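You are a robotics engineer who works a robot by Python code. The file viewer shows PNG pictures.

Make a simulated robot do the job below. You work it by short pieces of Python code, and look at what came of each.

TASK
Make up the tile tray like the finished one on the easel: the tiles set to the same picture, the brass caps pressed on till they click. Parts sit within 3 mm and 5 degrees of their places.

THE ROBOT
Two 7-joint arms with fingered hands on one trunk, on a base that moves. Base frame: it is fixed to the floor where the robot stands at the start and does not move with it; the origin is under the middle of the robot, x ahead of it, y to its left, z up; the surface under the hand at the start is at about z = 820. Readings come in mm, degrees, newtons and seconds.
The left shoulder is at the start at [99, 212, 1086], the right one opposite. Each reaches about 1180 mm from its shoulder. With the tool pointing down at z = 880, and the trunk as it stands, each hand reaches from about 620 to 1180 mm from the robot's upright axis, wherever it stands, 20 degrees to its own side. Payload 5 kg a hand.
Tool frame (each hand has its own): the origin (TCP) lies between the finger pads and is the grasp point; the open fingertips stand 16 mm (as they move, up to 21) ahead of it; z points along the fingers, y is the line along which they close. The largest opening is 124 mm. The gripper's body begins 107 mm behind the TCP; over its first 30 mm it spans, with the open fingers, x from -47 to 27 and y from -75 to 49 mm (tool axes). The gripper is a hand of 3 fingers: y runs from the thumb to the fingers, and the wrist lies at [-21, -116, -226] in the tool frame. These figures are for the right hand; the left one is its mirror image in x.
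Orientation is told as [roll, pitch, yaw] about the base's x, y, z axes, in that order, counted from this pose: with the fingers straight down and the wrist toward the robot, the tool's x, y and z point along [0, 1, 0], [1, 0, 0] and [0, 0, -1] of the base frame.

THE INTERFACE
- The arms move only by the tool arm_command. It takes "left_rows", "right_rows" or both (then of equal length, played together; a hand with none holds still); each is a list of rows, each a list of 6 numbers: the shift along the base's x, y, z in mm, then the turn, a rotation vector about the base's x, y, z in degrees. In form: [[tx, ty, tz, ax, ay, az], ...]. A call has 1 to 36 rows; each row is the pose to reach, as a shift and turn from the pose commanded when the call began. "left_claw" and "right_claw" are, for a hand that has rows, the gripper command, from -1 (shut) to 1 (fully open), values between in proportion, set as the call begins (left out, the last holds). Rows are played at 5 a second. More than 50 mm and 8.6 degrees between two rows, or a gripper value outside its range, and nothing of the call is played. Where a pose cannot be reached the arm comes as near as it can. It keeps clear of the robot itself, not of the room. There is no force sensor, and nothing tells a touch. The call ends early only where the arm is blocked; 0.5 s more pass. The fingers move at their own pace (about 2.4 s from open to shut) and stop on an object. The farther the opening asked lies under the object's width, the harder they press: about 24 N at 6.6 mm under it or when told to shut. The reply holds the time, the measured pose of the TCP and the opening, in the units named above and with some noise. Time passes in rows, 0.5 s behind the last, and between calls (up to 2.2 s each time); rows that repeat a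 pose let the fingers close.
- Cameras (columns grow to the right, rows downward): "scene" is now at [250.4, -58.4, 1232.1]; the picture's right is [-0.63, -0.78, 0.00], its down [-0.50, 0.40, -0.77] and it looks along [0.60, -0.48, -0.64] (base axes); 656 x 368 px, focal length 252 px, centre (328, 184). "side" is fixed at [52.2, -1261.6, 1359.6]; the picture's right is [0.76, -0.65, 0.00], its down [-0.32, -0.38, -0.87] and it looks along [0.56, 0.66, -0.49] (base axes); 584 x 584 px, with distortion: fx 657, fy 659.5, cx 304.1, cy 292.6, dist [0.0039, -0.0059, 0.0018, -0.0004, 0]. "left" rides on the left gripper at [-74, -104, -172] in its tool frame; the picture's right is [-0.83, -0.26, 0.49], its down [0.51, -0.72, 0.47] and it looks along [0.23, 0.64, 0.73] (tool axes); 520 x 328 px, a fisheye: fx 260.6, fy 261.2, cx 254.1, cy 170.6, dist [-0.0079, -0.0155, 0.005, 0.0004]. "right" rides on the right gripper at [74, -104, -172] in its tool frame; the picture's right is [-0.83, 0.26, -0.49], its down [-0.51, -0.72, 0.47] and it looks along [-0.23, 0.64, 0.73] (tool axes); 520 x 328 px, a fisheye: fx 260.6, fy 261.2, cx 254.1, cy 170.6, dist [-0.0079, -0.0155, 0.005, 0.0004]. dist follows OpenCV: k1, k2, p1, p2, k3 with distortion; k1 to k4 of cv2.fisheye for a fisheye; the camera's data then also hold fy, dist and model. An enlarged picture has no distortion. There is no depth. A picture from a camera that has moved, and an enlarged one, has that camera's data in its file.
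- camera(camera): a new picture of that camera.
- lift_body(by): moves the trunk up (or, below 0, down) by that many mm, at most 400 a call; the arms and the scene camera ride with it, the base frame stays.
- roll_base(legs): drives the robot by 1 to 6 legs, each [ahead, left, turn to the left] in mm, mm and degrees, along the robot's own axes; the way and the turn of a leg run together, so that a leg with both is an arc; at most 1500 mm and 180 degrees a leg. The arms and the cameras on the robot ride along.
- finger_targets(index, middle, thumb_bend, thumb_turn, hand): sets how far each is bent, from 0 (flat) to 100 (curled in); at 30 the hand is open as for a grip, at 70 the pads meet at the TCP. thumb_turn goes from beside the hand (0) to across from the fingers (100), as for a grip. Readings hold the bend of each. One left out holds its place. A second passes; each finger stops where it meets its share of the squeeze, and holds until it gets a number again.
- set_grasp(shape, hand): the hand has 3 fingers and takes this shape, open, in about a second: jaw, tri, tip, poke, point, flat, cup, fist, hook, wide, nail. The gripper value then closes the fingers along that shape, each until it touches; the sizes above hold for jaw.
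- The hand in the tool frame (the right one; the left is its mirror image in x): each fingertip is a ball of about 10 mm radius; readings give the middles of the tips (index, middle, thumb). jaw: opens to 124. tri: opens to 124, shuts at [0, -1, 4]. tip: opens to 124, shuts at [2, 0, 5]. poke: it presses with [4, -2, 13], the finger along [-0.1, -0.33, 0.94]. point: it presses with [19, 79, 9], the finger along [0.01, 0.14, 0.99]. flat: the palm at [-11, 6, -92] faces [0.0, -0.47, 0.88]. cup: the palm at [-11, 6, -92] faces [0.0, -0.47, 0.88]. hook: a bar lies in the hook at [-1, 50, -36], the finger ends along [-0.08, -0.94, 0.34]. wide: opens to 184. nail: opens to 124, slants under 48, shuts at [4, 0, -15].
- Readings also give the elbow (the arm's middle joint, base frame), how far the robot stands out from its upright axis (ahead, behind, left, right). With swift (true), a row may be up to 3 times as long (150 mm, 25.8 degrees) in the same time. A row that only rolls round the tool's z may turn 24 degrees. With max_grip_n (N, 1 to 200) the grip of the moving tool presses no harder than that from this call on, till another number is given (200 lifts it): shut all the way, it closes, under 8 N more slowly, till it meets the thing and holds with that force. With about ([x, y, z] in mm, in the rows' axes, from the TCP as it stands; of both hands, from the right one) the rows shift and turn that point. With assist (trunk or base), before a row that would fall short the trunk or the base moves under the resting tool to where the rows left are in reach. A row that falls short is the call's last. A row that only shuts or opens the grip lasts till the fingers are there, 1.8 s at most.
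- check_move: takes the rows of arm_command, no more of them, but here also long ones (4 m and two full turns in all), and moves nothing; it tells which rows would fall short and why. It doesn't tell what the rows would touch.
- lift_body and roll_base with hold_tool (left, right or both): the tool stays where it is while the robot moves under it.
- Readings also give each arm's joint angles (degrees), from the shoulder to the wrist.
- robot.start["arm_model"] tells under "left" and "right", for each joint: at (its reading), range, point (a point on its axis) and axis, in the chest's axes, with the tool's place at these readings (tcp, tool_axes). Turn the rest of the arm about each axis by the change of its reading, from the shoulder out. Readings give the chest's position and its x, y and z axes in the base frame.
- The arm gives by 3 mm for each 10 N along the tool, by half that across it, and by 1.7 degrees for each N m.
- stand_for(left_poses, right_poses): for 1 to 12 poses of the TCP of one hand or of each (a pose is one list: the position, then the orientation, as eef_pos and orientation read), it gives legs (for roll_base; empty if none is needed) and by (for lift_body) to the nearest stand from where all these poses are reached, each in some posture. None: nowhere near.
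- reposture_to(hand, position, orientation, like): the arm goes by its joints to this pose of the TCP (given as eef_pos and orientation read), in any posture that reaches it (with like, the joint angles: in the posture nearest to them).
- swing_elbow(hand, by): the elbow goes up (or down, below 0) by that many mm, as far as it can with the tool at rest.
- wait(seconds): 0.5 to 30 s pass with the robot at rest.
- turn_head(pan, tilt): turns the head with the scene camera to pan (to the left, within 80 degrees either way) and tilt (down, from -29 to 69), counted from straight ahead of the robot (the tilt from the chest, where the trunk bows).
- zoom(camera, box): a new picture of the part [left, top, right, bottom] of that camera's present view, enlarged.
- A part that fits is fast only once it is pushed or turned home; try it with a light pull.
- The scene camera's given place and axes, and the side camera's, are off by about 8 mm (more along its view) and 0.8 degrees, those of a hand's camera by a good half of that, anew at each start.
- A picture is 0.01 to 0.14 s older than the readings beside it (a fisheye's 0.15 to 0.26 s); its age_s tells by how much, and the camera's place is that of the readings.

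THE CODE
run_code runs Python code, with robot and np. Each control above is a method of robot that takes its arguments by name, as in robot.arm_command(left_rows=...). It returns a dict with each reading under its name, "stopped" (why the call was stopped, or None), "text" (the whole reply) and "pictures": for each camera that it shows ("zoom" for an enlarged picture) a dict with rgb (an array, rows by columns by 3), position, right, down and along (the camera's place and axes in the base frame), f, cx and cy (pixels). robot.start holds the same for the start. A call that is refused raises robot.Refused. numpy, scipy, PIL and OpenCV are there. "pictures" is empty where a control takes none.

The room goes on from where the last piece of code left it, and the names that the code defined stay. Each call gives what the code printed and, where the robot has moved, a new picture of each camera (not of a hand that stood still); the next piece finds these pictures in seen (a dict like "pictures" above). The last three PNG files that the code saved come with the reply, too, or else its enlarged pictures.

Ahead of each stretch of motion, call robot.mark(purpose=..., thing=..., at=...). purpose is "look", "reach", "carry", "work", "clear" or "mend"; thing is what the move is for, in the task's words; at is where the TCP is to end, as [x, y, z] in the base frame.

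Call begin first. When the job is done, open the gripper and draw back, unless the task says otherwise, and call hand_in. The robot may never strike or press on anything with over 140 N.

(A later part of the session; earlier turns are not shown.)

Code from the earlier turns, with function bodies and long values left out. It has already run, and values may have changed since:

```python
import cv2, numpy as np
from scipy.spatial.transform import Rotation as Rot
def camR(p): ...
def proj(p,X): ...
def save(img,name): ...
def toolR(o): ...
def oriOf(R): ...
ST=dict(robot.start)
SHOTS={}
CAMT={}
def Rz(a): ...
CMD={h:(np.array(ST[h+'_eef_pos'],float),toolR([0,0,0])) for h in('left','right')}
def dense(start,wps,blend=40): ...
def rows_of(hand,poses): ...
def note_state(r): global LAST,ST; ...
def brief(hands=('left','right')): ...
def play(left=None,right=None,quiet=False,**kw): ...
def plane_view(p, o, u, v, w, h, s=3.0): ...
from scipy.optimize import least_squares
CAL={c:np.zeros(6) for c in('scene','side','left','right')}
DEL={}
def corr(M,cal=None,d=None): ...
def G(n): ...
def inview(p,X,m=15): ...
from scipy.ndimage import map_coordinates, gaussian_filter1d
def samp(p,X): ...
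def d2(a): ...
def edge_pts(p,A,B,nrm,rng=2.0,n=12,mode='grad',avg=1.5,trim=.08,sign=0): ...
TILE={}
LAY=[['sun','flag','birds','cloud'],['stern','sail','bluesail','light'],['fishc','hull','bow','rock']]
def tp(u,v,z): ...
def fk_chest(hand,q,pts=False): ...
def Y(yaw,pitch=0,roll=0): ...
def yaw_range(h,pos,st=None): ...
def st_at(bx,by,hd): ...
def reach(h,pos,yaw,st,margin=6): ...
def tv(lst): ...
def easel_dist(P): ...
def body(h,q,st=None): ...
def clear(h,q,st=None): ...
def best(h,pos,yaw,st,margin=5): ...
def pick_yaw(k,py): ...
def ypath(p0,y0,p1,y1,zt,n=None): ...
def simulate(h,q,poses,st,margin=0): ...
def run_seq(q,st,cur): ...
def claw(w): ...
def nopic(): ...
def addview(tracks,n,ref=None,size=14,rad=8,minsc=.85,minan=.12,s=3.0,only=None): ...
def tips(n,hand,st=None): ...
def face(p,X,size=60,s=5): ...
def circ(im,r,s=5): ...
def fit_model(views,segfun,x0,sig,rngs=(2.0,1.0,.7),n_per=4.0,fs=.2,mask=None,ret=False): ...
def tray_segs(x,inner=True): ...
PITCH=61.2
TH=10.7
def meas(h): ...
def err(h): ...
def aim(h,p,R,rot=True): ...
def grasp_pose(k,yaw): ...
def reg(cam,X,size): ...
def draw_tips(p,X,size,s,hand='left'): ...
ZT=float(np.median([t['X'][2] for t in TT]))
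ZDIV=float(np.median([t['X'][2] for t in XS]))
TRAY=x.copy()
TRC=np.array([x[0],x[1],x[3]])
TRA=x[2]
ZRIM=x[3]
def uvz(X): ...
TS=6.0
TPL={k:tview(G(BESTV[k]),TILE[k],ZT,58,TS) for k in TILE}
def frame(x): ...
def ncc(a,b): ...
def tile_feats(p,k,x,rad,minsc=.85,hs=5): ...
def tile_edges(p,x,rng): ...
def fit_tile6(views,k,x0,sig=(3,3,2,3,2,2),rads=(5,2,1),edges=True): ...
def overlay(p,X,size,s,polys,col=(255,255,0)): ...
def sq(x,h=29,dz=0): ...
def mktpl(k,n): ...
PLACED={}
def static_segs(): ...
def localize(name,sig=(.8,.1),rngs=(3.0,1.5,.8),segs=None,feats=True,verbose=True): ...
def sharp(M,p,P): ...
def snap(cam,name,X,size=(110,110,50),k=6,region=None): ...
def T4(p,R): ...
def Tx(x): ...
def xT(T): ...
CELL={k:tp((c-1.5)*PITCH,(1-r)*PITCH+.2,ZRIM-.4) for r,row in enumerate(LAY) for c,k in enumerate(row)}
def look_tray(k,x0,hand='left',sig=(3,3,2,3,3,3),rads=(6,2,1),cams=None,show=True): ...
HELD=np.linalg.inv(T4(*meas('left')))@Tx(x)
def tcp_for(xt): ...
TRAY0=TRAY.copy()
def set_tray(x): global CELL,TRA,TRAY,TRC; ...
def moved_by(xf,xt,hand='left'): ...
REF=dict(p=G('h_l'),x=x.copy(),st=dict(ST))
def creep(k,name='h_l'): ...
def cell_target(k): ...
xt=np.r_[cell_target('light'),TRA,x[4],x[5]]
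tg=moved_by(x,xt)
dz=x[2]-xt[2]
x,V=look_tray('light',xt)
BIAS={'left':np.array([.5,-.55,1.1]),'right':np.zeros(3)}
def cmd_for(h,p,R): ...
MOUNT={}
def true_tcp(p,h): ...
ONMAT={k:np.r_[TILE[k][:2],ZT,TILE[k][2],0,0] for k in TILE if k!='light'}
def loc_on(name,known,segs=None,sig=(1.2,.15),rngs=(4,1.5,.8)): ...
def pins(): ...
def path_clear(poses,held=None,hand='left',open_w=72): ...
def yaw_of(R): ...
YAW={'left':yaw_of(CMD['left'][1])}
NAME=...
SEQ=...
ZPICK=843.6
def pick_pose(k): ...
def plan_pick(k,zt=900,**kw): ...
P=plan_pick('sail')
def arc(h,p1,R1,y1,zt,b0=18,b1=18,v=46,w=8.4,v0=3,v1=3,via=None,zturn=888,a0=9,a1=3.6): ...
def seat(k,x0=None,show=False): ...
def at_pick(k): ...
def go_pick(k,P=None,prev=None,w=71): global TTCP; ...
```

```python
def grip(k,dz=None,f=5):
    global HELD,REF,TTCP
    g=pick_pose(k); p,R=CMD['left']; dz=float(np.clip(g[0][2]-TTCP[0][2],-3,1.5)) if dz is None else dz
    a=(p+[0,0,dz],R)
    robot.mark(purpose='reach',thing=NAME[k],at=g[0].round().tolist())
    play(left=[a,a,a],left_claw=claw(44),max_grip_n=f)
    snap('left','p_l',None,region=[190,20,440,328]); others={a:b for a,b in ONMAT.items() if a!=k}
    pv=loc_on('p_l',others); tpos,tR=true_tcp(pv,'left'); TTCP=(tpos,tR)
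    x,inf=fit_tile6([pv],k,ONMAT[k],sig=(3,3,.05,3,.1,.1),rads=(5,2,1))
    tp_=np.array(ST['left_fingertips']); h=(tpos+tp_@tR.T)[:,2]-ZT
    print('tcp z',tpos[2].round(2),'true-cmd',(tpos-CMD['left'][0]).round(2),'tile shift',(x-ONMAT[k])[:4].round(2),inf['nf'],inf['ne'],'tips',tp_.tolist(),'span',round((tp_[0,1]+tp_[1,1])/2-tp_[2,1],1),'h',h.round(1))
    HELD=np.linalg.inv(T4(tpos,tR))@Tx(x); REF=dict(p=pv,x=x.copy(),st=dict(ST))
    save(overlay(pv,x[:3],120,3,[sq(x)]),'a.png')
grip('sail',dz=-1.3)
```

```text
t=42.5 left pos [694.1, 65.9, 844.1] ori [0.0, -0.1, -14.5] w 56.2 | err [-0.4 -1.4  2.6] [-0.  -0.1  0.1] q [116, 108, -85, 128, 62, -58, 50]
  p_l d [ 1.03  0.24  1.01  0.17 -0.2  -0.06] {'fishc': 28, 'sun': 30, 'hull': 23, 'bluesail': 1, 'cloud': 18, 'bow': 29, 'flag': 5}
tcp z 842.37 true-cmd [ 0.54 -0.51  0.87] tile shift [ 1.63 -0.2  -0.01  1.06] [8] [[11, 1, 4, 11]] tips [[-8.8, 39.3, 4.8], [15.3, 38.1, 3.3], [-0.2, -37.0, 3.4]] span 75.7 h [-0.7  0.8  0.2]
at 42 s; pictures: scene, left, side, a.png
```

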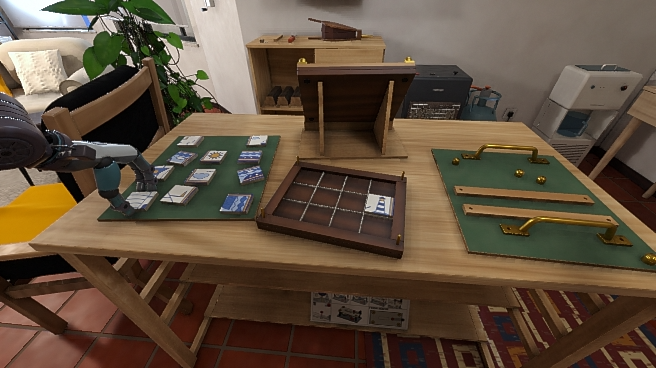

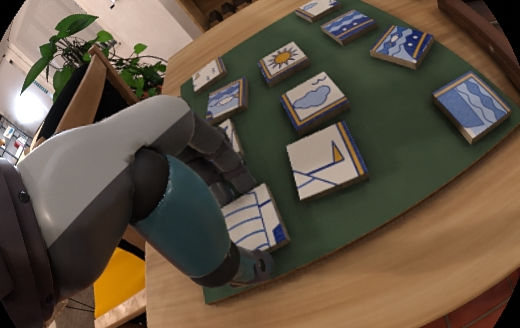

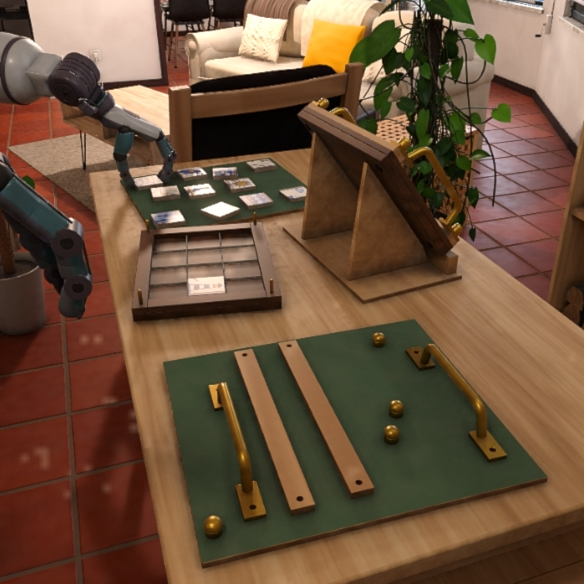

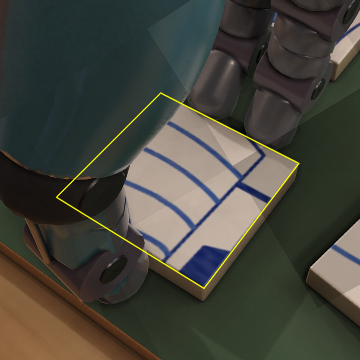

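```python
def plan_carry(k,above=3.0,zt=899,**kw):
    xt=np.r_[cell_target(k)[:2],ZRIM+TH+above,TRA,0,0]; p,R=tcp_for(xt); y=yaw_of(R); y+=360*round((TRA+SEQ[k][1]-y)/360); c=cmd_for('left',p,R)
    P=arc('left',c[0],c[1],y,zt,v0=2,**kw); P+=[P[-1]]
    print(k,len(P),'rows, to yaw',round(y,1),'pins',path_clear(P,held=k),'sim',simulate('left',np.array(ST['left_joint angles']),P,ST))
    return P,xt,y
def carry(k,pl=None):
    global XH
    P,xt,y=pl or plan_carry(k)
    robot.mark(purpose='carry',thing=NAME[k],at=(P[-1][0]+BIAS['left']).round().tolist())
    play(left=P); YAW['left']=y; ONMAT.pop(k,None)
    XH,V=look_tray(k,xt); creep(k); print('true-cmd',(true_tcp(V[0],'left')[0]-CMD['left'][0]).round(2))
pl=plan_carry('sail'); r=robot.check_move(left_rows=rows_of('left',pl[0])); print(r['text'])
carry('sail',pl)
```

```text
sail 22 rows, to yaw -121.7 pins 32.5 sim (array([116.93,  59.62, -78.12, 108.1 , 111.15, -66.15, -42.6 ]), 0.2, 123, 170, 7)
every row is in reach
left fingertips at the last pose, as now bent (base frame): [[558.0, -372.0, 859.0], [580.0, -384.0, 860.0], [605.0, -312.0, 861.0]]
t=47.0 left pos [586.8, -342.8, 863.4] ori [0.3, -0.6, -121.4] w 54.1 | err [ 1.  -0.3  0.3] [-0.2 -0.1  0.3] q [117, 60, -78, 108, 111, -66, -43]
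  h_l d [-0.91 -1.62  0.8   0.02  0.01 -0.07] edges [15  0 11 96  4  0 27 26] feats 0
  h_sc d [-0.02  0.23 -0.07  0.03 -0.   -0.01] edges [76 69 68 93 22 60 56 73] feats 22
  h_sd d [-0.03  0.02  0.03 -0.   -0.01 -0.  ] edges [76 71 56 81 50 62 48 54] feats 21
sail off u,v,z [ 0.26  2.25 12.15] yaw -0.58 tilt [-0.93 -1.49] {'nf': [0, 5, 0], 'ne': [[9, 4, 1, 0], [4, 14, 11, 12], [4, 6, 1, 0]], 'sd': array([0.06, 0.06, 0.06, 0.14, 0.11, 0.14])}
in hand since t 42.5 dz,yaw,tilts [-0.21 -1.61 -1.7  -0.84] [5] [[-8.7, 38.0, 5.0], [15.5, 36.5, 3.2], [1.2, -37.0, 2.2]]
true-cmd [ 2.01 -2.86 -0.45]
at 47 s; pictures: scene, left, side, a.png
```

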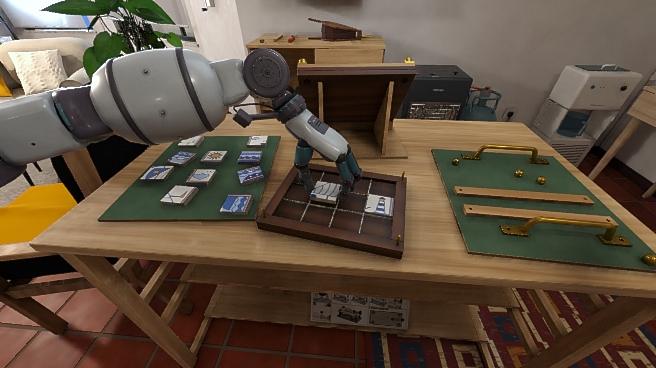

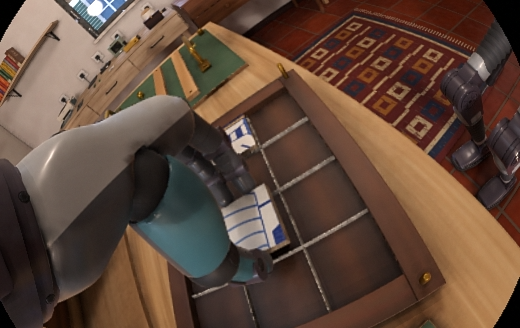

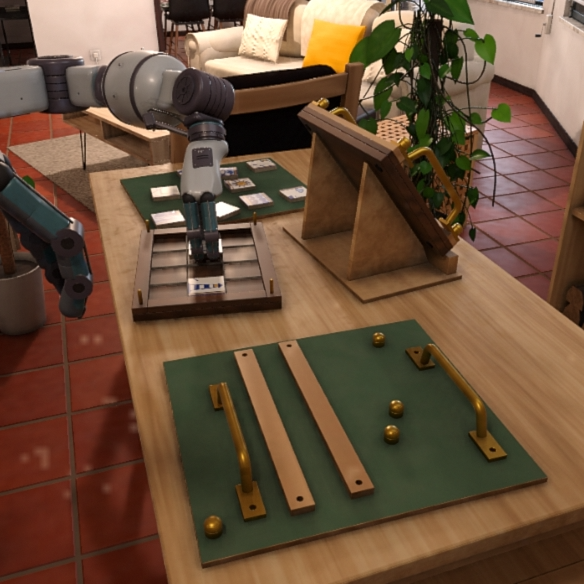

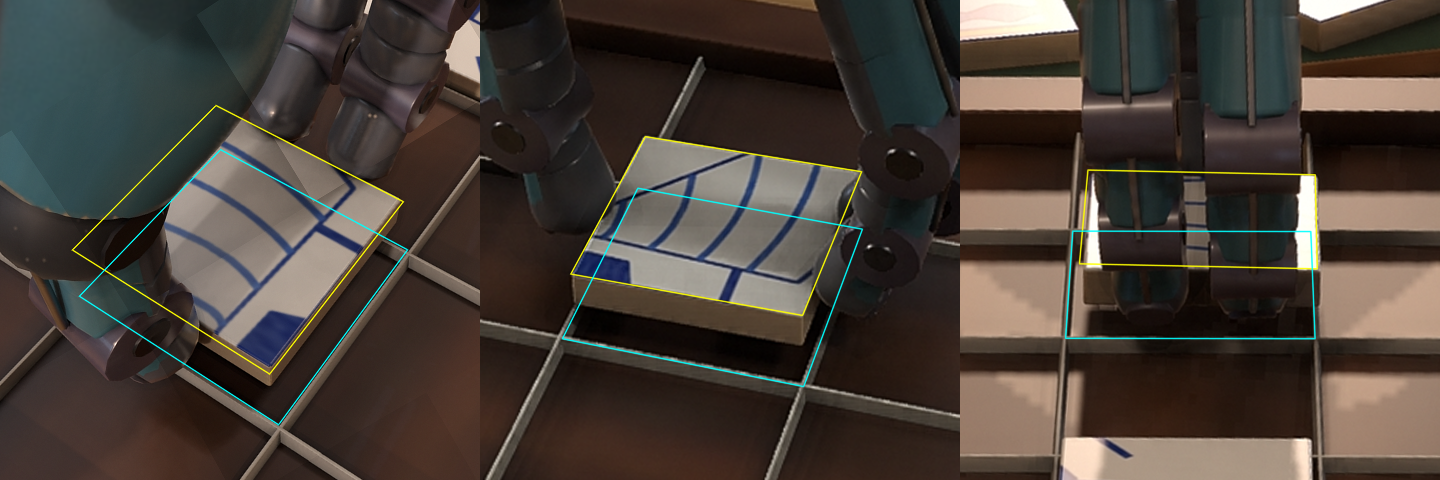

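```python
def divider_segs(p):
    S=[]; u=d2(TRA-90); v=d2(TRA)
    for i in(-1,0,1):
        for j in range(3):
            A=tp(i*PITCH,(j-1.5)*PITCH+3,ZDIV); B=tp(i*PITCH,(j-.5)*PITCH-3,ZDIV); nr=u*np.sign((A-p['position'])@u); S.append((A+.55*nr,B+.55*nr,nr,{'sign':-1}))
    for j in(-.5,.5):
        for i in range(4):
            A=tp((i-2)*PITCH+3,j*PITCH,ZDIV); B=tp((i-1)*PITCH-3,j*PITCH,ZDIV); nr=v*np.sign((A-p['position'])@v); S.append((A+.55*nr,B+.55*nr,nr,{'sign':-1}))
    out=[]
    for s in S:
        m=(s[0]+s[1])/2
        if all(np.linalg.norm(m[:2]-CELL[k][:2])>35 for k in PLACED): out.append(s)
    return out
def d_from_cmd(name):
    M=SHOTS[name]; h=M['cam']; t,C=MOUNT[h]; p,R=CMD[h]; q=corr(M,d=np.zeros(6)); Cq=camR(q); Cw=C@R.T
    return np.r_[Cq@(p+BIAS[h]+R@t-q['position']),np.degrees(Rot.from_matrix(Cq@Cw.T).as_rotvec())]
def localize(name,sig=(.8,.1),rngs=(2.5,1.5,.8),segs=None,feats=True,verbose=True):
    M=SHOTS[name]; d0=DEL.get(name,np.zeros(6)).copy(); d=d0.copy(); sg=np.array([sig[0]]*3+[sig[1]]*3); hand=M['cam'] in CMD
    S=segs or (static_segs()+(divider_segs(G(name)) if M['cam']!='side' else []))
    for rng in rngs:
        p=corr(M,d=d); C=camR(p); E=[]; F=[]
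        for i,(A,B,nr,opt) in enumerate(S):
            for P in edge_pts(p,A,B,nr,rng,n=max(3,int(np.linalg.norm(B-A)/3)),trim=.03,sign=opt.get('sign',0)):
                if inview(p,P) and sharp(M,p,P) and not(hand and hidden(M,p,P)): w=C@(P-p['position']); E.append((i,w/np.linalg.norm(w)))
        if feats:
            for k,xk in PLACED.items():
                o,u,v,n=frame(xk)
                if not inview(p,o) or not sharp(M,p,o): continue
                for a,X in tile_feats(p,k,xk,rng,minsc=.9): w=C@(X-p['position']); F.append((o+a[0]*u+a[1]*v,w/np.linalg.norm(w)))
        if len(E)<5: print(name,'no edges'); return G(name)
        I=np.array([e[0] for e in E]); D=np.array([e[1] for e in E]); A=np.array([s[0] for s in S])[I]; B=np.array([s[1] for s in S])[I]
        if F: FX=np.array([f[0] for f in F]); FD=np.array([f[1] for f in F])
        def raw(v):
            q=corr(M,d=v); Cq=camR(q); nn=np.cross(B-A,D@Cq); nn/=np.linalg.norm(nn,axis=1)[:,None]; r=((A-q['position'])*nn).sum(1)
            if F: r=np.r_[r,np.cross(FX-q['position'],FD@Cq).ravel()]
            return r
        fs=.8 if rng>2 else .2
        def f(v): r=raw(v); return np.r_[np.sign(r)*fs*np.sqrt(np.log1p((r/fs)**2))/.4,(v-d0)/sg]
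        d=least_squares(f,d).x
    r=raw(d)[:len(E)]; DEL[name]=d; cnt=np.bincount(I[np.abs(r)<.3],minlength=len(S))
    if verbose: print(' ',name,'d',(d-d0).round(2),'rim',cnt[:8],'div',cnt[8:].sum(),'of',int((I>=8).sum()),'feats',len(F))
    return G(name)
HANDPOLY=np.array([[0,150],[100,118],[180,94],[200,108],[245,150],[258,185],[235,200],[222,213],[232,243],[262,246],[279,262],[276,285],[245,297],[205,290],[180,272],[132,228],[95,275],[40,328],[0,328]],np.float32)
def hidden(M,p,P):
    u,v=proj(p,P)[0]/M['k']
    if M['cam']=='right': u=520-u
    return cv2.pointPolygonTest(HANDPOLY,(float(u),float(v)),False)>=0
def look_tray(k,x0,hand='left',sig=(3,3,2,3,3,3),rads=(5,3,2,1),cams=None,show=True,fresh=True):
    c=np.r_[TRC[:2],855]; V=[]
    for cam,nm in((hand,'h_l'),('scene','h_sc'),('side','h_sd')):
        if cams and cam not in cams: continue
        if fresh: snap(cam,nm,c,(370,370,40),region=({'left':[190,20,500,328],'right':[20,20,330,328]}.get(cam)))
        if cam==hand: DEL[nm]=d_from_cmd(nm)
        V.append(localize(nm,sig=(.8,.25) if cam==hand else ((.5,.03) if cam=='scene' else (.05,.005)),verbose=cam==hand))
    def rep(t,x,inf): print(t,'off u,v,z',(uvz(x[:3])-uvz(CELL[k])).round(2),'yaw',round((x[3]-TRA+180)%360-180,2),'tilt',x[4:].round(2),inf['nf'],inf['ne'])
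    x,inf=fit_tile6(V,k,x0,sig,rads); rep(k,x,inf)
    x2,inf=fit_tile6(V[:1],k,x,(1,1,.3,1,.3,.3),(2,1)); rep('  hand camera alone',x2,inf)
    if show:
        xc=np.r_[CELL[k][:2],ZDIV,TRA,0,0]
        save(np.hstack([overlay(p,x[:3]-[0,0,6],110,4,[sq(x),(sq(xc,30.6),(0,255,255))]) for p in V]),'a.png')
    return x,V
for n in('r0','r2','l2','sc2'):
    keep=TRAY.copy(); set_tray(TRAY0); P_=PLACED; PLACED={}; d=DEL[n].copy(); localize(n); DEL[n]=d; PLACED=P_; set_tray(keep)
XH,V=look_tray('sail',XH,fresh=False); print('true-cmd',(true_tcp(V[0],'left')[0]-CMD['left'][0]).round(2))
```

```text
r0 d [-0.53  0.8   0.23  0.08  0.04  0.04] rim [76 95 74 28  0 79 61 47] div 251 of 306 feats 0
  r2 d [-0.03  0.6   0.17  0.02  0.03  0.11] rim [14 62 74 71  4 65 61 28] div 182 of 295 feats 0
  l2 d [ 0.27  0.03 -0.25 -0.   -0.09  0.04] rim [ 0 96 13 32  2 81 17  6] div 95 of 193 feats 0
  sc2 d [ 0.47  0.52  0.3   0.06 -0.04  0.01] rim [76 86 75 96 41 79 61 66] div 142 of 266 feats 0
  h_l d [-1.29  0.34  0.81 -0.01 -0.45 -0.11] rim [41  0  4 96  0  7 28 77] div 103 of 122 feats 10
sail off u,v,z [-0.48  2.36 13.38] yaw 0.69 tilt [-2.31 -6.6 ] [0, 1, 0] [[7, 5, 4, 3], [3, 3, 12, 4], [3, 9, 4, 0]]
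  hand camera alone off u,v,z [-1.24  1.86 13.44] yaw -0.4 tilt [-2.26 -7.  ] [0] [[10, 7, 5, 0]]
true-cmd [ 2.36 -2.8   1.8 ]
at 47 s; pictures: a.png
```

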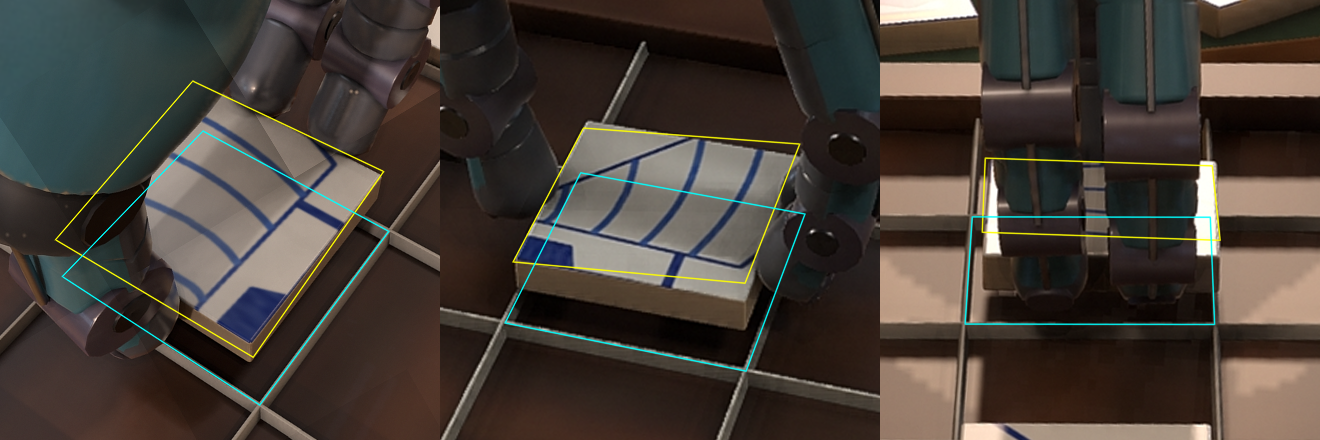

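```python
EDG={}
def mkedg(k):
    T_=cv2.GaussianBlur(TPL[k].astype(np.float32),(0,0),2.5); gx=cv2.Sobel(T_,cv2.CV_32F,1,0)/8; gy=cv2.Sobel(T_,cv2.CV_32F,0,1)/8
    Jxx=cv2.GaussianBlur((gx*gx).sum(2),(0,0),5);Jyy=cv2.GaussianBlur((gy*gy).sum(2),(0,0),5);Jxy=cv2.GaussianBlur((gx*gy).sum(2),(0,0),5)
    tr=Jxx+Jyy; df=np.hypot(Jxx-Jyy,2*Jxy); ang=.5*np.arctan2(2*Jxy,Jxx-Jyy); sc=np.where(df>.85*tr,np.sqrt(tr),0); b=int(3.2*TS); sc[:b]=0;sc[-b:]=0;sc[:,:b]=0;sc[:,-b:]=0
    out=[]
    while len(out)<110 and sc.max()>5:
        i,j=np.unravel_index(sc.argmax(),sc.shape); cv2.circle(sc,(int(j),int(i)),int(3.2*TS),0,-1)
        a=np.array([(j+.5)/TS-29,29-(i+.5)/TS]); n=np.array([np.cos(ang[i,j]),-np.sin(ang[i,j])]); t=np.array([-n[1],n[0]])
        Q=a+np.arange(-20,21)[:,None,None]*.125*n+np.linspace(-1,1,5)[None,:,None]*t
        pr=cv2.remap(TPL[k].astype(np.float32),((Q[...,0]+29)*TS-.5).astype(np.float32),((29-Q[...,1])*TS-.5).astype(np.float32),cv2.INTER_LINEAR).mean(1)
        out.append((a,n,t,gaussian_filter1d(pr,2,axis=0)))
    EDG[k]=out
for k in TILE: mkedg(k)
def tile_lines(p,k,x,rng):
    o,u,v,nn=frame(x); m=int(rng/.125); out=[]; Ed=EDG[k]; B=np.array([u,v])
    A=np.array([e[0] for e in Ed]); N=np.array([e[1] for e in Ed]); T_=np.array([e[2] for e in Ed])
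    Q=A[:,None,None,:]+np.arange(-20-m,21+m)[None,:,None,None]*.125*N[:,None,None,:]+np.linspace(-1,1,5)[None,None,:,None]*T_[:,None,None,:]
    C=gaussian_filter1d(samp(p,o+Q@B).mean(2),2,axis=1)
    for e,c in zip(Ed,C):
        r=cv2.matchTemplate(c[:,None,:].astype(np.float32),e[3][:,None,:].astype(np.float32),cv2.TM_CCOEFF_NORMED)[:,0]; j=r.argmax()
        if r[j]>.92 and 0<j<len(r)-1 and c[j:j+41].std(0).mean()>4:
            dj=.5*(r[j-1]-r[j+1])/(r[j-1]-2*r[j]+r[j+1]); out.append((e[0],e[2],o+(e[0]+e[1]*(j+dj-m)*.125)@B))
    return out
def fit_tile6(views,k,x0,sig=(3,3,2,3,2,2),rads=(3,2,1),edges=True):
    x=np.array(x0,float); x0=x.copy(); sig=np.array(sig,float); un=lambda d:d/np.linalg.norm(d,axis=-1,keepdims=True)
    NR=np.array([[1,0],[0,1],[-1,0],[0,-1.]]); TN=np.array([[0,1],[1,0],[0,1],[1,0.]])
    for rad in rads:
        E=[(vi,-1,a,t,P) for vi,p in enumerate(views) for a,t,P in tile_lines(p,k,x,rad)]
        if edges and rad<=2: E+=[(vi,i,29*NR[i],TN[i],P) for vi,p in enumerate(views) for i,P in tile_edges(p,x,min(rad,1.2))]
        E=[e for e in E if inview(views[e[0]],e[4]) and not(views[e[0]]['cam'] in CMD and hidden(views[e[0]],views[e[0]],e[4]))]
        if not E: print('nothing seen'); return x,dict(nf=[0]*len(views),ne=[],sd=sig)
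        EO=np.array([views[e[0]]['position'] for e in E]); EA=np.array([e[2] for e in E]); ET=np.array([e[3] for e in E]); ED=un(np.array([e[4] for e in E])-EO)
        def raw(v): o,u,w,n=frame(v); B=np.array([u,w]); return ((o+EA@B-EO)*un(np.cross(ET@B,ED))).sum(1)
        fs=.8 if rad>2 else .35 if rad>1 else .18
        def f(v): r=raw(v); return np.r_[np.sign(r)*fs*np.sqrt(np.log1p((r/fs)**2))/.2,(v-x0)/sig]
        s=least_squares(f,x); x=s.x
    r=np.abs(raw(x)); cnt=lambda vi,i:int(sum(1 for j,e in enumerate(E) if e[0]==vi and e[1]==i and r[j]<.25))
    return x,dict(nf=[f'{cnt(vi,-1)}/{sum(1 for e in E if e[0]==vi and e[1]==-1)}' for vi in range(len(views))],ne=[[cnt(vi,i) for i in range(4)] for vi in range(len(views))],sd=np.sqrt(np.diag(np.linalg.inv(s.jac.T@s.jac))).round(2))
def look_tray(k,x0=None,hand='left',sig=(2,2,1.5,2,2,2),rads=(3,2,1),show=True,fresh=True):
    c=np.r_[TRC[:2],855]; V=[]
    for cam,nm in((hand,'h_l'),('scene','h_sc'),('side','h_sd')):
        if fresh: snap(cam,nm,c,(370,370,40),region=({'left':[190,20,500,328],'right':[20,20,330,328]}.get(cam)))
        if cam==hand: DEL[nm]=d_from_cmd(nm)
        V.append(localize(nm,sig=(1.2,.25) if cam==hand else ((.5,.03) if cam=='scene' else (.05,.005)),verbose=cam==hand))
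    def rep(t,x,inf): print(t,'off u,v,z',(uvz(x[:3])-uvz(CELL[k])).round(2),'yaw',round((x[3]-TRA+180)%360-180,2),'tilt',x[4:].round(2),inf['nf'],inf['ne'])
    x0=xT(T4(*true_tcp(V[0],hand))@HELD); print('expected',(uvz(x0[:3])-uvz(CELL[k])).round(2),round(x0[3]-TRA,2),x0[4:].round(2))
    x2,inf=fit_tile6(V[:1],k,x0,(2,2,.4,2,2,2),rads); rep('  hand camera',x2,inf)
    x3,inf=fit_tile6(V[1:],k,x2,sig,rads); rep('  head+side',x3,inf)
    x,inf=fit_tile6(V,k,x2,sig,(2,1)); rep(k,x,inf)
    if show:
        xc=np.r_[CELL[k][:2],ZDIV,TRA,0,0]
        save(np.hstack([overlay(p,x[:3]-[0,0,6],110,4,[sq(x),(sq(xc,30.6),(0,255,255))]) for p in V]),'a.png')
    return x,V
XH,V=look_tray('sail',fresh=False)
```

```text
h_l d [-1.47  0.41  0.83  0.   -0.41 -0.14] rim [41  0  3 96  0  6 28 77] div 97 of 122 feats 10
expected [ 1.    2.8  14.78] 0.3 [ 0.2  -0.25]
  hand camera off u,v,z [ 0.84  3.21 14.44] yaw -0.12 tilt [-0.45 -0.54] ['80/80'] [[6, 0, 4, 7]]
  head+side off u,v,z [ 0.55  0.01 13.99] yaw -0.11 tilt [-0.91 -1.03] ['109/109', '1/2'] [[2, 14, 0, 9], [6, 0, 4, 9]]
sail off u,v,z [ 0.99  3.4  14.19] yaw 0.01 tilt [-0.26 -0.92] ['79/79', '23/63', '0/1'] [[5, 0, 4, 8], [4, 1, 3, 4], [7, 0, 1, 3]]
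at 47 s; pictures: a.png
```

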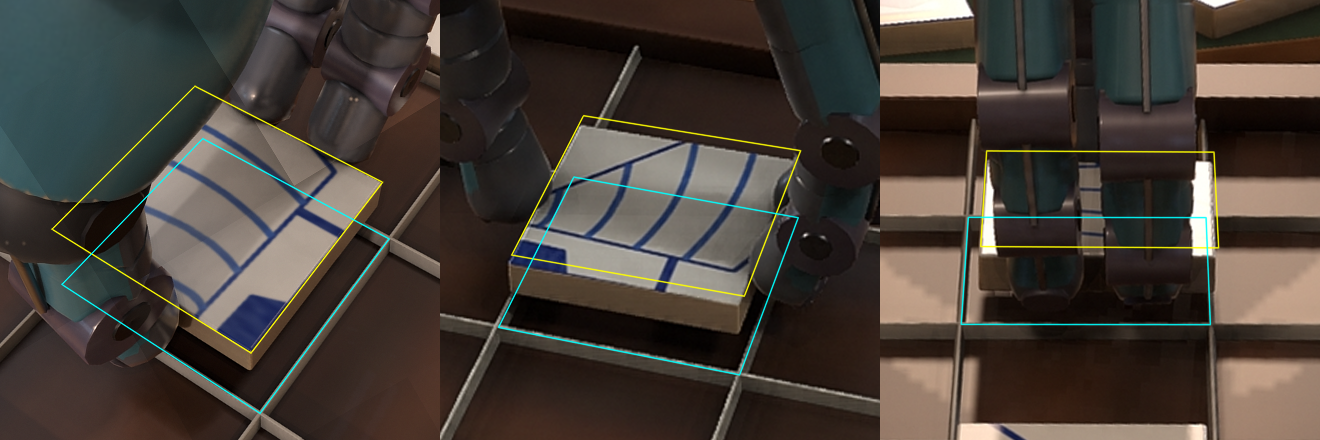

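```python
def tray_view(p,z,s=3,w=310,h=250,c=(0,0)):
    im=plane_view(p,tp(*c,z),d2(TRA-90),d2(TRA),w,h,s).copy()
    def px(u,v): return (int(round((u-c[0]+w/2)*s-.5)),int(round((h/2-v+c[1])*s-.5)))
    if z<845:
        for u in np.arange(-2,2.1,.5)*PITCH:
            for v in np.arange(-1.5,1.6,.5)*PITCH:
                if (round(u/PITCH*2)%2==0) or (round(v/PITCH*2)%2==1): cv2.drawMarker(im,px(u,v),(255,0,0),0,5)
    else:
        for hu,hv in((TRAY[4],TRAY[5]),(TRAY[6],TRAY[7])):
            for t in np.linspace(-1,1,13):
                for q in((hu*t,hv),(hu*t,-hv),(hu,hv*t),(-hu,hv*t)): cv2.drawMarker(im,px(*q),(0,255,255),0,5)
    return im
save(np.vstack([np.hstack([tray_view(G(n),z,2.6) for z in(ZDIV,ZRIM)]) for n in('h_l','h_sc')]),'a.png')
```

```text
at 47 s; pictures: a.png
```

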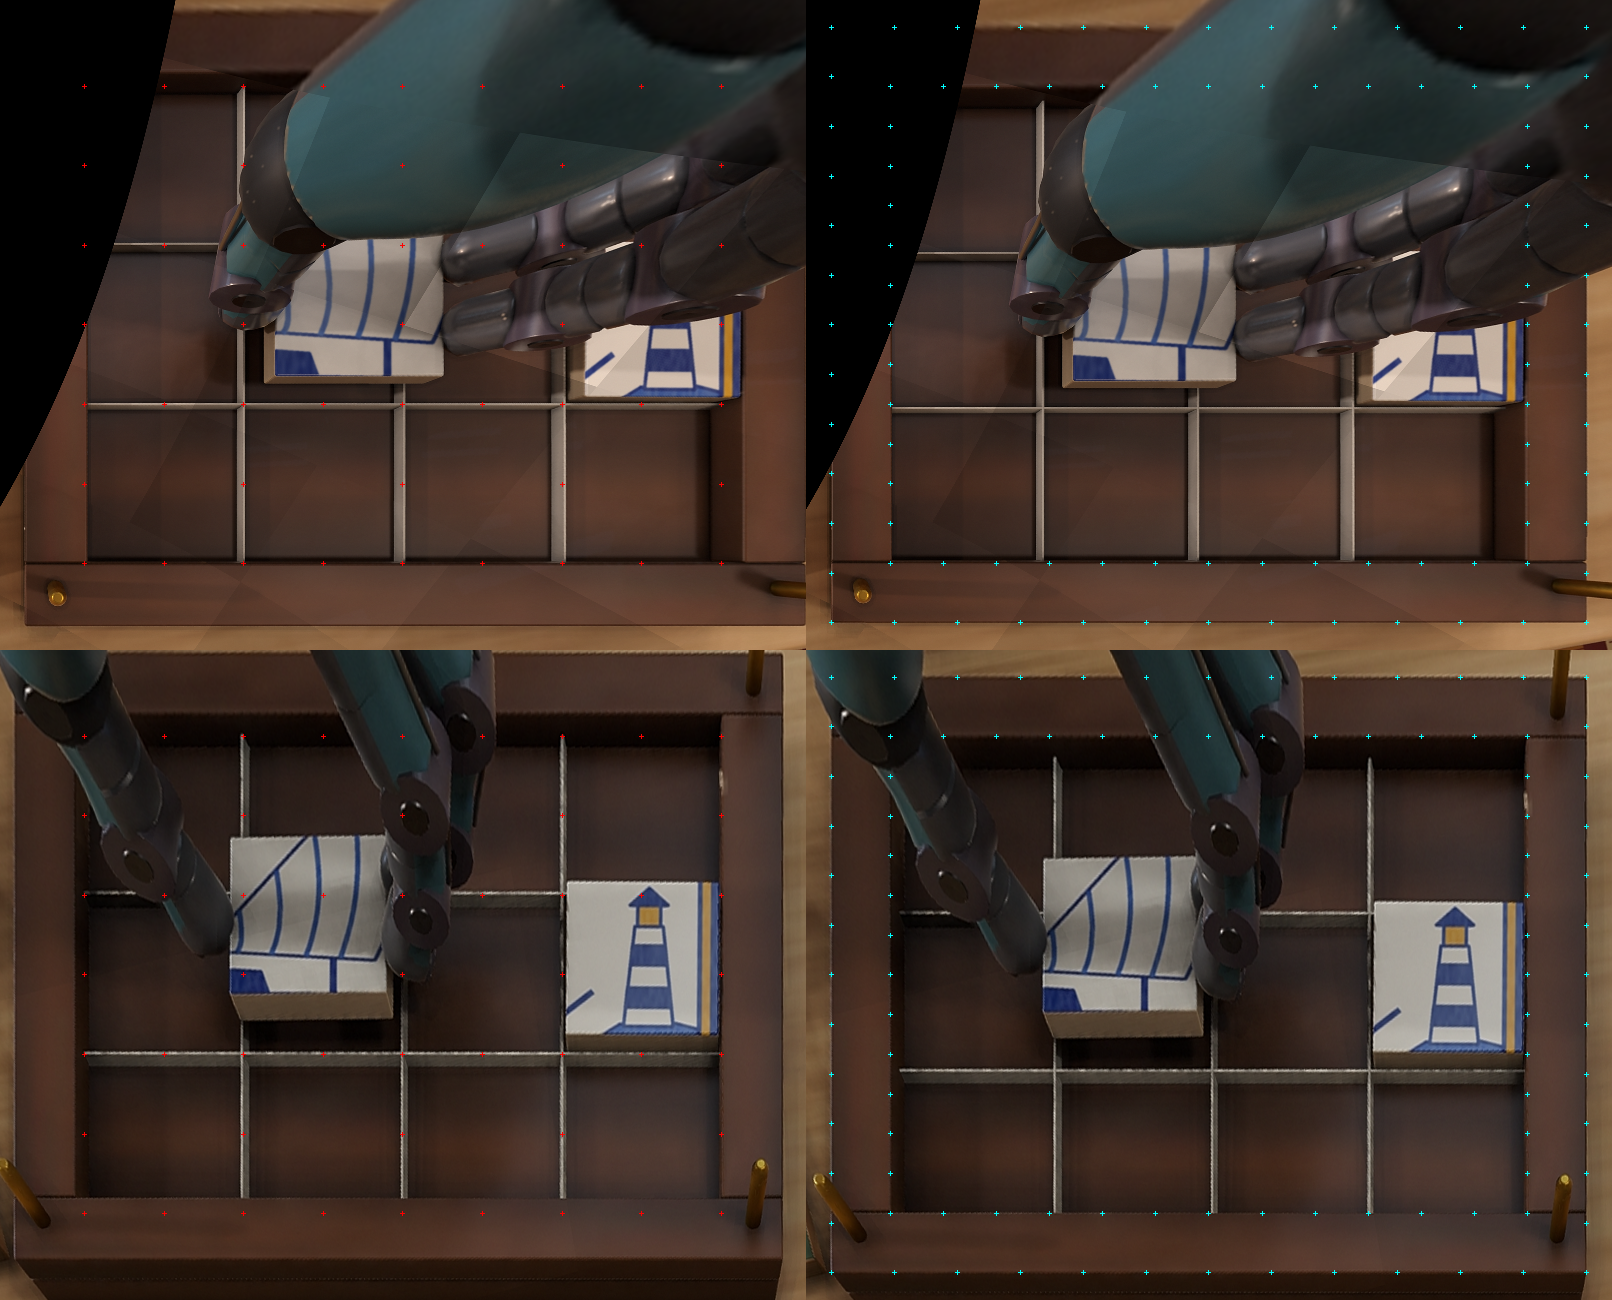

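```python
r=robot.wait(seconds=0.5); note_state(r); brief(['left'])
XH,V=look_tray('sail'); print('true-cmd',(true_tcp(V[0],'left')[0]-CMD['left'][0]).round(2))
```

```text
t=47.5 left pos [586.9, -342.8, 863.7] ori [0.3, -0.6, -121.4] w 54.1 | err [ 1.1 -0.3  0.6] [-0.2 -0.1  0.3] q [117, 60, -78, 108, 111, -66, -43]
  h_l d [ 0.04  2.23  2.2   0.   -0.38 -0.18] rim [41  0  4 96  0  0 28 77] div 92 of 122 feats 10
expected [ 0.14  2.68 12.08] 0.31 [ 0.15 -0.24]
  hand camera off u,v,z [-0.03  3.09 11.74] yaw -0.11 tilt [-0.51 -0.52] ['80/80'] [[6, 0, 4, 7]]
  head+side off u,v,z [-0.45  3.16 11.62] yaw -0.3 tilt [-0.49 -0.97] ['109/109', '12/12'] [[2, 14, 0, 10], [7, 6, 2, 2]]
sail off u,v,z [-0.26  2.94 11.96] yaw -0.1 tilt [-0.56 -0.71] ['79/79', '109/109', '1/11'] [[6, 0, 1, 6], [2, 14, 0, 10], [8, 8, 1, 1]]
true-cmd [ 2.72 -2.03 -0.93]
at 48 s; pictures: scene, side, a.png
```

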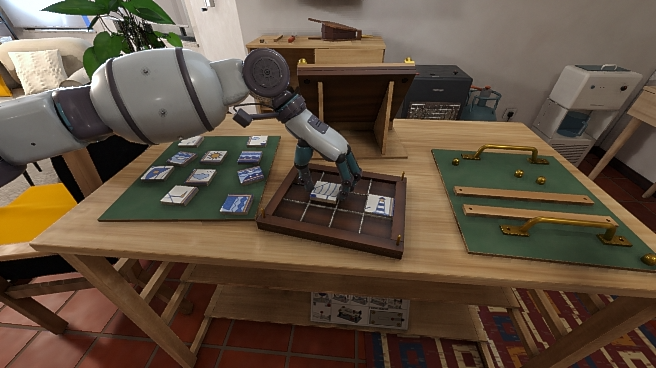

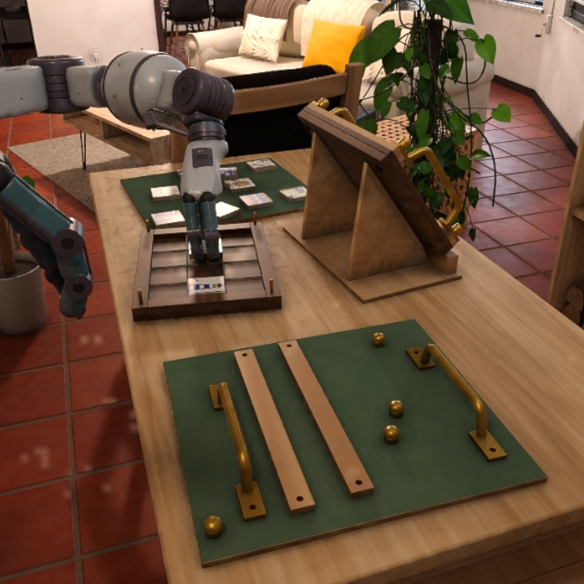

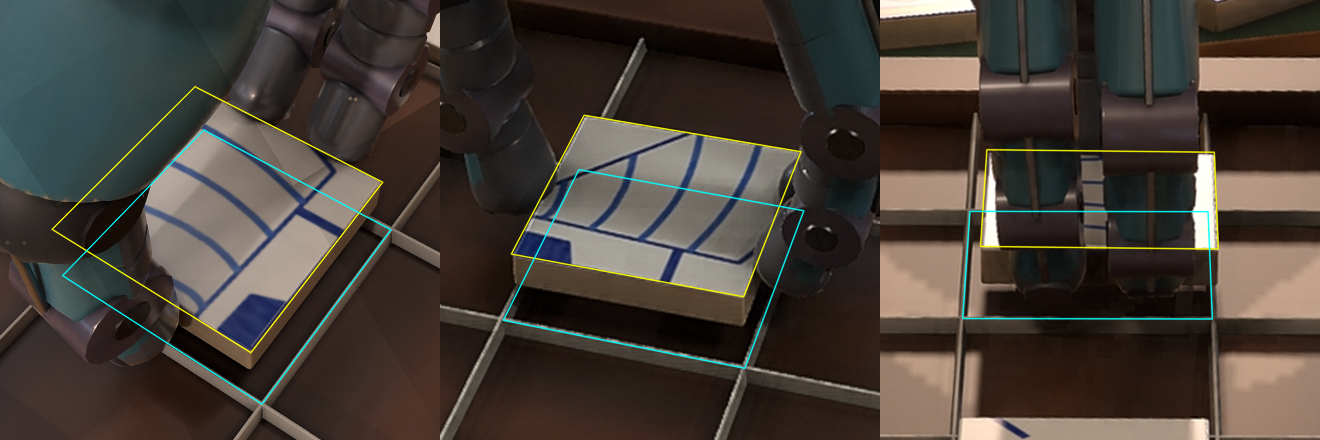

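```python
ESAMP=[(-14.5,np.array([.54,-.51,.87])),(-121.7,np.array([2.72,-2.03,-.93])),(-30.5,np.array([.48,-.8,.01]))]
def rest(s=.5): r=robot.wait(seconds=s); note_state(r)
def lower(k,dz_end=0.2,level=False):
    global XH
    x=XH; xt=np.r_[cell_target(k)+[0,0,dz_end],TRA,(x[4:] if not level else [-.3,-.4])]; tg=moved_by(x,xt); dz=x[2]-xt[2]
    fr=(.97,.85,.62,.36,.14,0) if dz>8 else (1,.7,.3,0) if dz>2.5 else (.4,0)
    P=[(tg[0]+[0,0,dz*f],tg[1]) for f in fr]
    robot.mark(purpose='carry',thing=NAME[k],at=(tg[0]+BIAS['left']).round().tolist())
    play(left=P); rest(); print(ST['left_fingertips']); XH,V=look_tray(k); print('true-cmd',(true_tcp(V[0],'left')[0]-CMD['left'][0]).round(2))
lower('sail')
```

```text
t=49.1 left pos [583.9, -343.1, 851.9] ori [0.3, -0.6, -121.5] w 54.1 | err [ 0.8 -1.9  0.6] [-0.2 -0.1  0.1] q [117, 60, -80, 108, 111, -64, -43]
[[-8.3, 36.9, 4.9], [14.8, 37.1, 5.2], [0.1, -36.9, 2.6]]
  h_l d [-0.06  1.83  2.1   0.06 -0.32 -0.1 ] rim [41  0  4 96  0  0 26 76] div 89 of 116 feats 6
expected [ 0.81 -0.64  0.63] 0.29 [ 0.15 -0.24]
  hand camera off u,v,z [ 0.45 -0.68  0.3 ] yaw 0.09 tilt [-0.39  0.29] ['81/81'] [[6, 0, 4, 6]]
  head+side off u,v,z [-0.07 -0.13 -0.18] yaw 0.04 tilt [-0.34  0.18] ['109/109', '6/6'] [[4, 14, 1, 11], [4, 4, 2, 11]]
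sail off u,v,z [ 0.22 -0.83  0.54] yaw 0.14 tilt [-0.44  0.26] ['81/81', '109/109', '1/8'] [[6, 0, 3, 3], [3, 14, 1, 12], [8, 5, 5, 0]]
true-cmd [ 2.19 -2.18 -0.62]
at 50 s; pictures: scene, left, side, a.png
```

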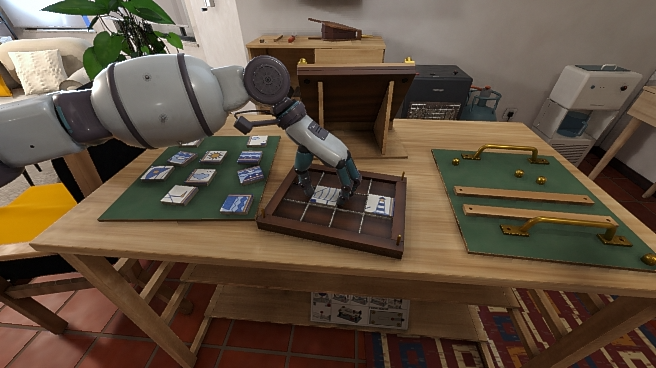

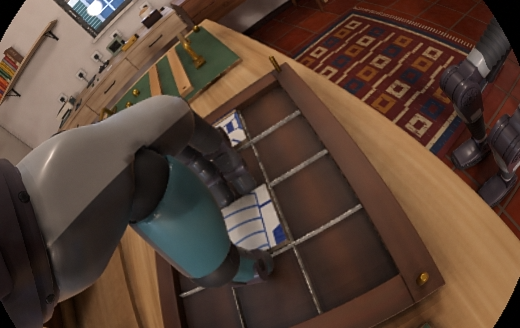

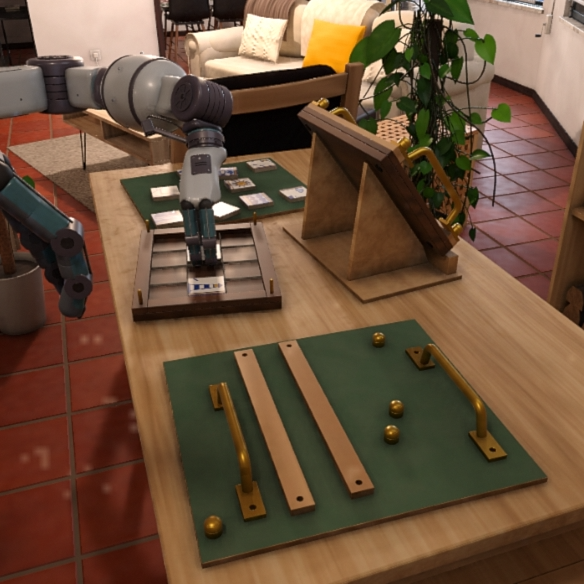

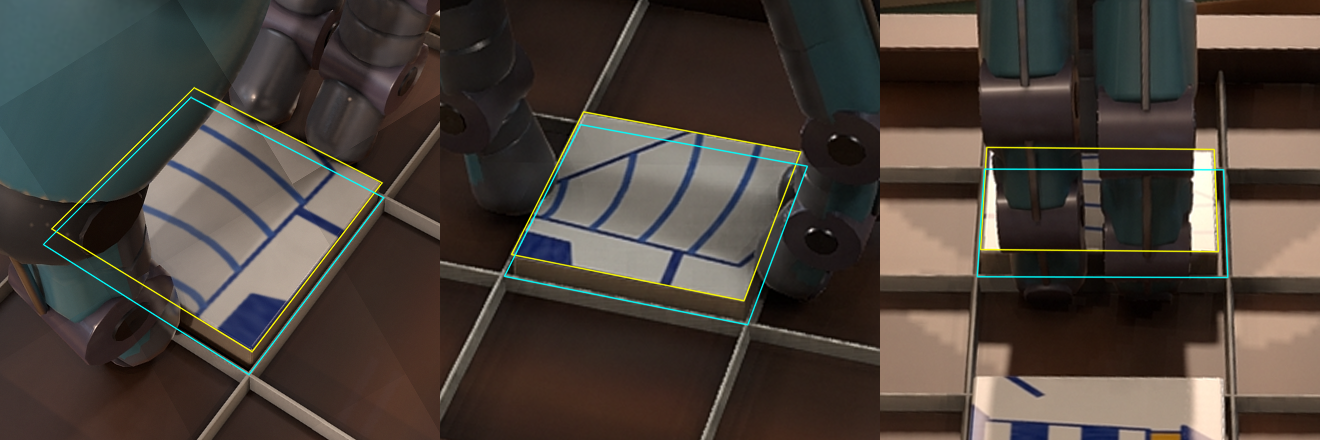

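```python
ESAMP[1]=(-121.7,np.array([2.45,-2.1,-.8]))
def bias_at(y,h='left'):
    A=[];b=[]
    for yy,e in ESAMP:
        c,s=np.cos(np.radians(yy)),np.sin(np.radians(yy)); A+=[[1,0,c,-s],[0,1,s,c]]; b+=[e[0],e[1]]
    A=np.array(A); w=np.linalg.solve(A.T@A+.05*np.eye(4),A.T@np.array(b)); c,s=np.cos(np.radians(y)),np.sin(np.radians(y))
    return np.array([w[0]+c*w[2]-s*w[3],w[1]+s*w[2]+c*w[3],np.mean([e[2] for _,e in ESAMP])]),w
def cmd_for(h,p,R):
    return np.array(p,float)-(bias_at(yaw_of(R))[0] if h=='left' else BIAS[h]),R
def d_from_cmd(name):
    M=SHOTS[name]; h=M['cam']; t,C=MOUNT[h]; p,R=CMD[h]; q=corr(M,d=np.zeros(6)); Cq=camR(q); Cw=C@R.T; b=bias_at(yaw_of(R))[0] if h=='left' else BIAS[h]
    return np.r_[Cq@(p+b+R@t-q['position']),np.degrees(Rot.from_matrix(Cq@Cw.T).as_rotvec())]
def pick_pose(k):
    y=ONMAT[k][3]; y+=90*round((SEQ[k][0]-y)/90); w=bias_at(y)[1]
    return np.r_[ONMAT[k][:2],ZPICK]+d2(y)*.7-d2(y+90)*2+Rz(y)@np.r_[w[2:],0],Y(y),y
ZPICK=843.0
def plan_pick(k,zt=900,**kw):
    p,R,y=pick_pose(k); c=cmd_for('left',p+[0,0,.5],R)
    P=[CMD['left']]+arc('left',c[0],c[1],y,zt,**kw)
    print(k,len(P),'rows, pins',path_clear(P),'sim',simulate('left',np.array(ST['left_joint angles']),P,ST))
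    return P
def go_pick(k,P=None,prev=None,w=71):
    global TTCP
    P=P or plan_pick(k); g=pick_pose(k)
    robot.mark(purpose='reach',thing=NAME[k],at=g[0].round().tolist())
    play(left=P,left_claw=claw(w)); YAW['left']=g[2]; rest()
    ims=seat(prev) if prev else []
    tpos,tR,im=at_pick(k); TTCP=(tpos,tR); ESAMP.append((g[2],tpos-CMD['left'][0]))
    save(np.hstack(ims+[im]),'a.png')
def carry(k,pl=None):
    global XH
    P,xt,y=pl or plan_carry(k)
    robot.mark(purpose='carry',thing=NAME[k],at=(P[-1][0]+BIAS['left']).round().tolist())
    play(left=P[:-1]); YAW['left']=y; ONMAT.pop(k,None); rest(); print(ST['left_fingertips'])
    XH,V=look_tray(k); e=true_tcp(V[0],'left')[0]-CMD['left'][0]; print('true-cmd',e.round(2)); ESAMP.append((y,e))
def loc_on(name,known,segs=None,sig=(2,.25),rngs=(3,1.5,.8)):
    M=SHOTS[name]; d0=d_from_cmd(name); d=d0.copy(); sg=np.array([sig[0]]*3+[sig[1]]*3); un=lambda d:d/np.linalg.norm(d,axis=-1,keepdims=True)
    for rng in rngs:
        p=corr(M,d=d); C=camR(p); F=[]
        for k,xk in known.items():
            o,u,v,n=frame(xk); B=np.array([u,v])
            if not inview(p,o) or np.linalg.norm(o-p['position'])>450: continue
            F+=[(o+a@B,t@B,un(C@(X-p['position'])),k) for a,t,X in tile_lines(p,k,xk,rng) if inview(p,X) and sharp(M,p,X) and not hidden(M,p,X)]
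        if len(F)<6: print('no tiles seen'); DEL[name]=d0; return G(name)
        FX,FT,FD=[np.array([f[i] for f in F]) for i in range(3)]; fs=.8 if rng>2 else .2
        def f(v):
            q=corr(M,d=v); r=((FX-q['position'])*un(np.cross(FT,FD@camR(q)))).sum(1); return np.r_[np.sign(r)*fs*np.sqrt(np.log1p((r/fs)**2))/.5,(v-d0)/sg]
        s=least_squares(f,d); d=s.x
    DEL[name]=d; from collections import Counter; print(' ',name,'d',(d-d0).round(2),dict(Counter(f[3] for f in F)))
    return G(name)
print(bias_at(-171))
P=plan_pick('bow'); r=robot.check_move(left_rows=rows_of('left',P)); print(r['text'])
nopic()
```

```text
(array([ 1.81, -3.15,  0.03]), array([ 0.83, -2.06, -0.8 ,  1.22]))
bow 16 rows, pins 67.6 sim (array([ 116.72,   58.63,  -77.95,   81.46,  119.66, -106.63, -107.44]), 0.2, 87, 168, 11)
every row is in reach
left fingertips at the last pose, as now bent (base frame): [[691.0, -175.0, 839.0], [695.0, -199.0, 839.0], [765.0, -173.0, 841.0]]
at 50 s; pictures: scene, side, n.png
```

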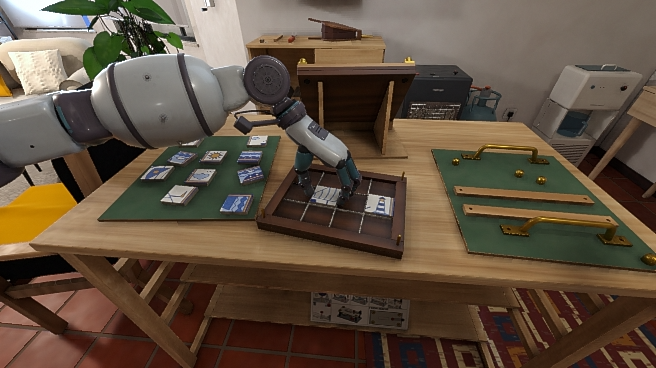

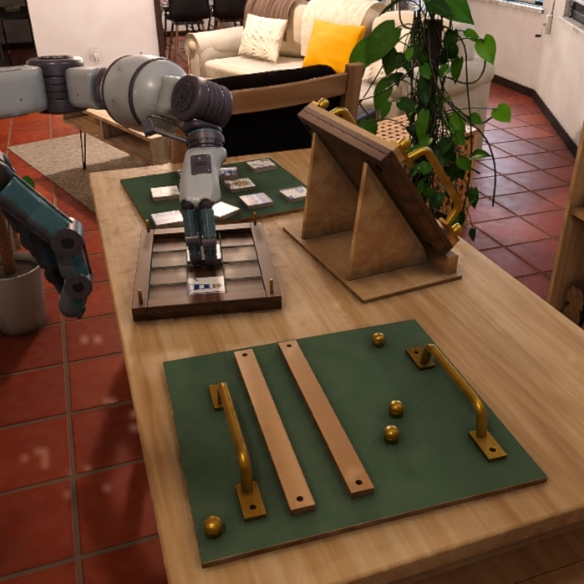

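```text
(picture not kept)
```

```python
go_pick('bow',P,prev='sail',w=68)
```

```text
t=54.2 left pos [729.4, -179.8, 843.7] ori [0.3, -0.2, -171.0] w 67.7 | err [ 0.7 -2.1  0.2] [-0.3  0.2  0.3] q [116, 58, -76, 81, 119, -107, -107]
tray moved [ 0.03 -0.11 -0.04 -0.02] 839 / 936
sail lies off u,v,z [-0.02 -0.38 -0.02] yaw -0.07 tilt [-0.22 -0.11] ['110/110', '59/65'] [[4, 14, 5, 10], [4, 0, 8, 4]]
  p_l d [ 2.34  0.88  0.33 -0.03 -0.53 -0.06] {'cloud': 104, 'bow': 76, 'flag': 84, 'rock': 108}
true tcp - wanted [ 0.7  -0.12 -0.36] ori [   0.3   -0.3 -171. ] true - cmd [ 2.51 -3.27 -0.83] reading - true [-1.88  1.31  1.06] [[-9.2, 43.1, 5.8], [15.1, 44.0, 4.9], [-0.6, -44.5, 3.7]]
at 55 s; pictures: scene, left, side, a.png
```

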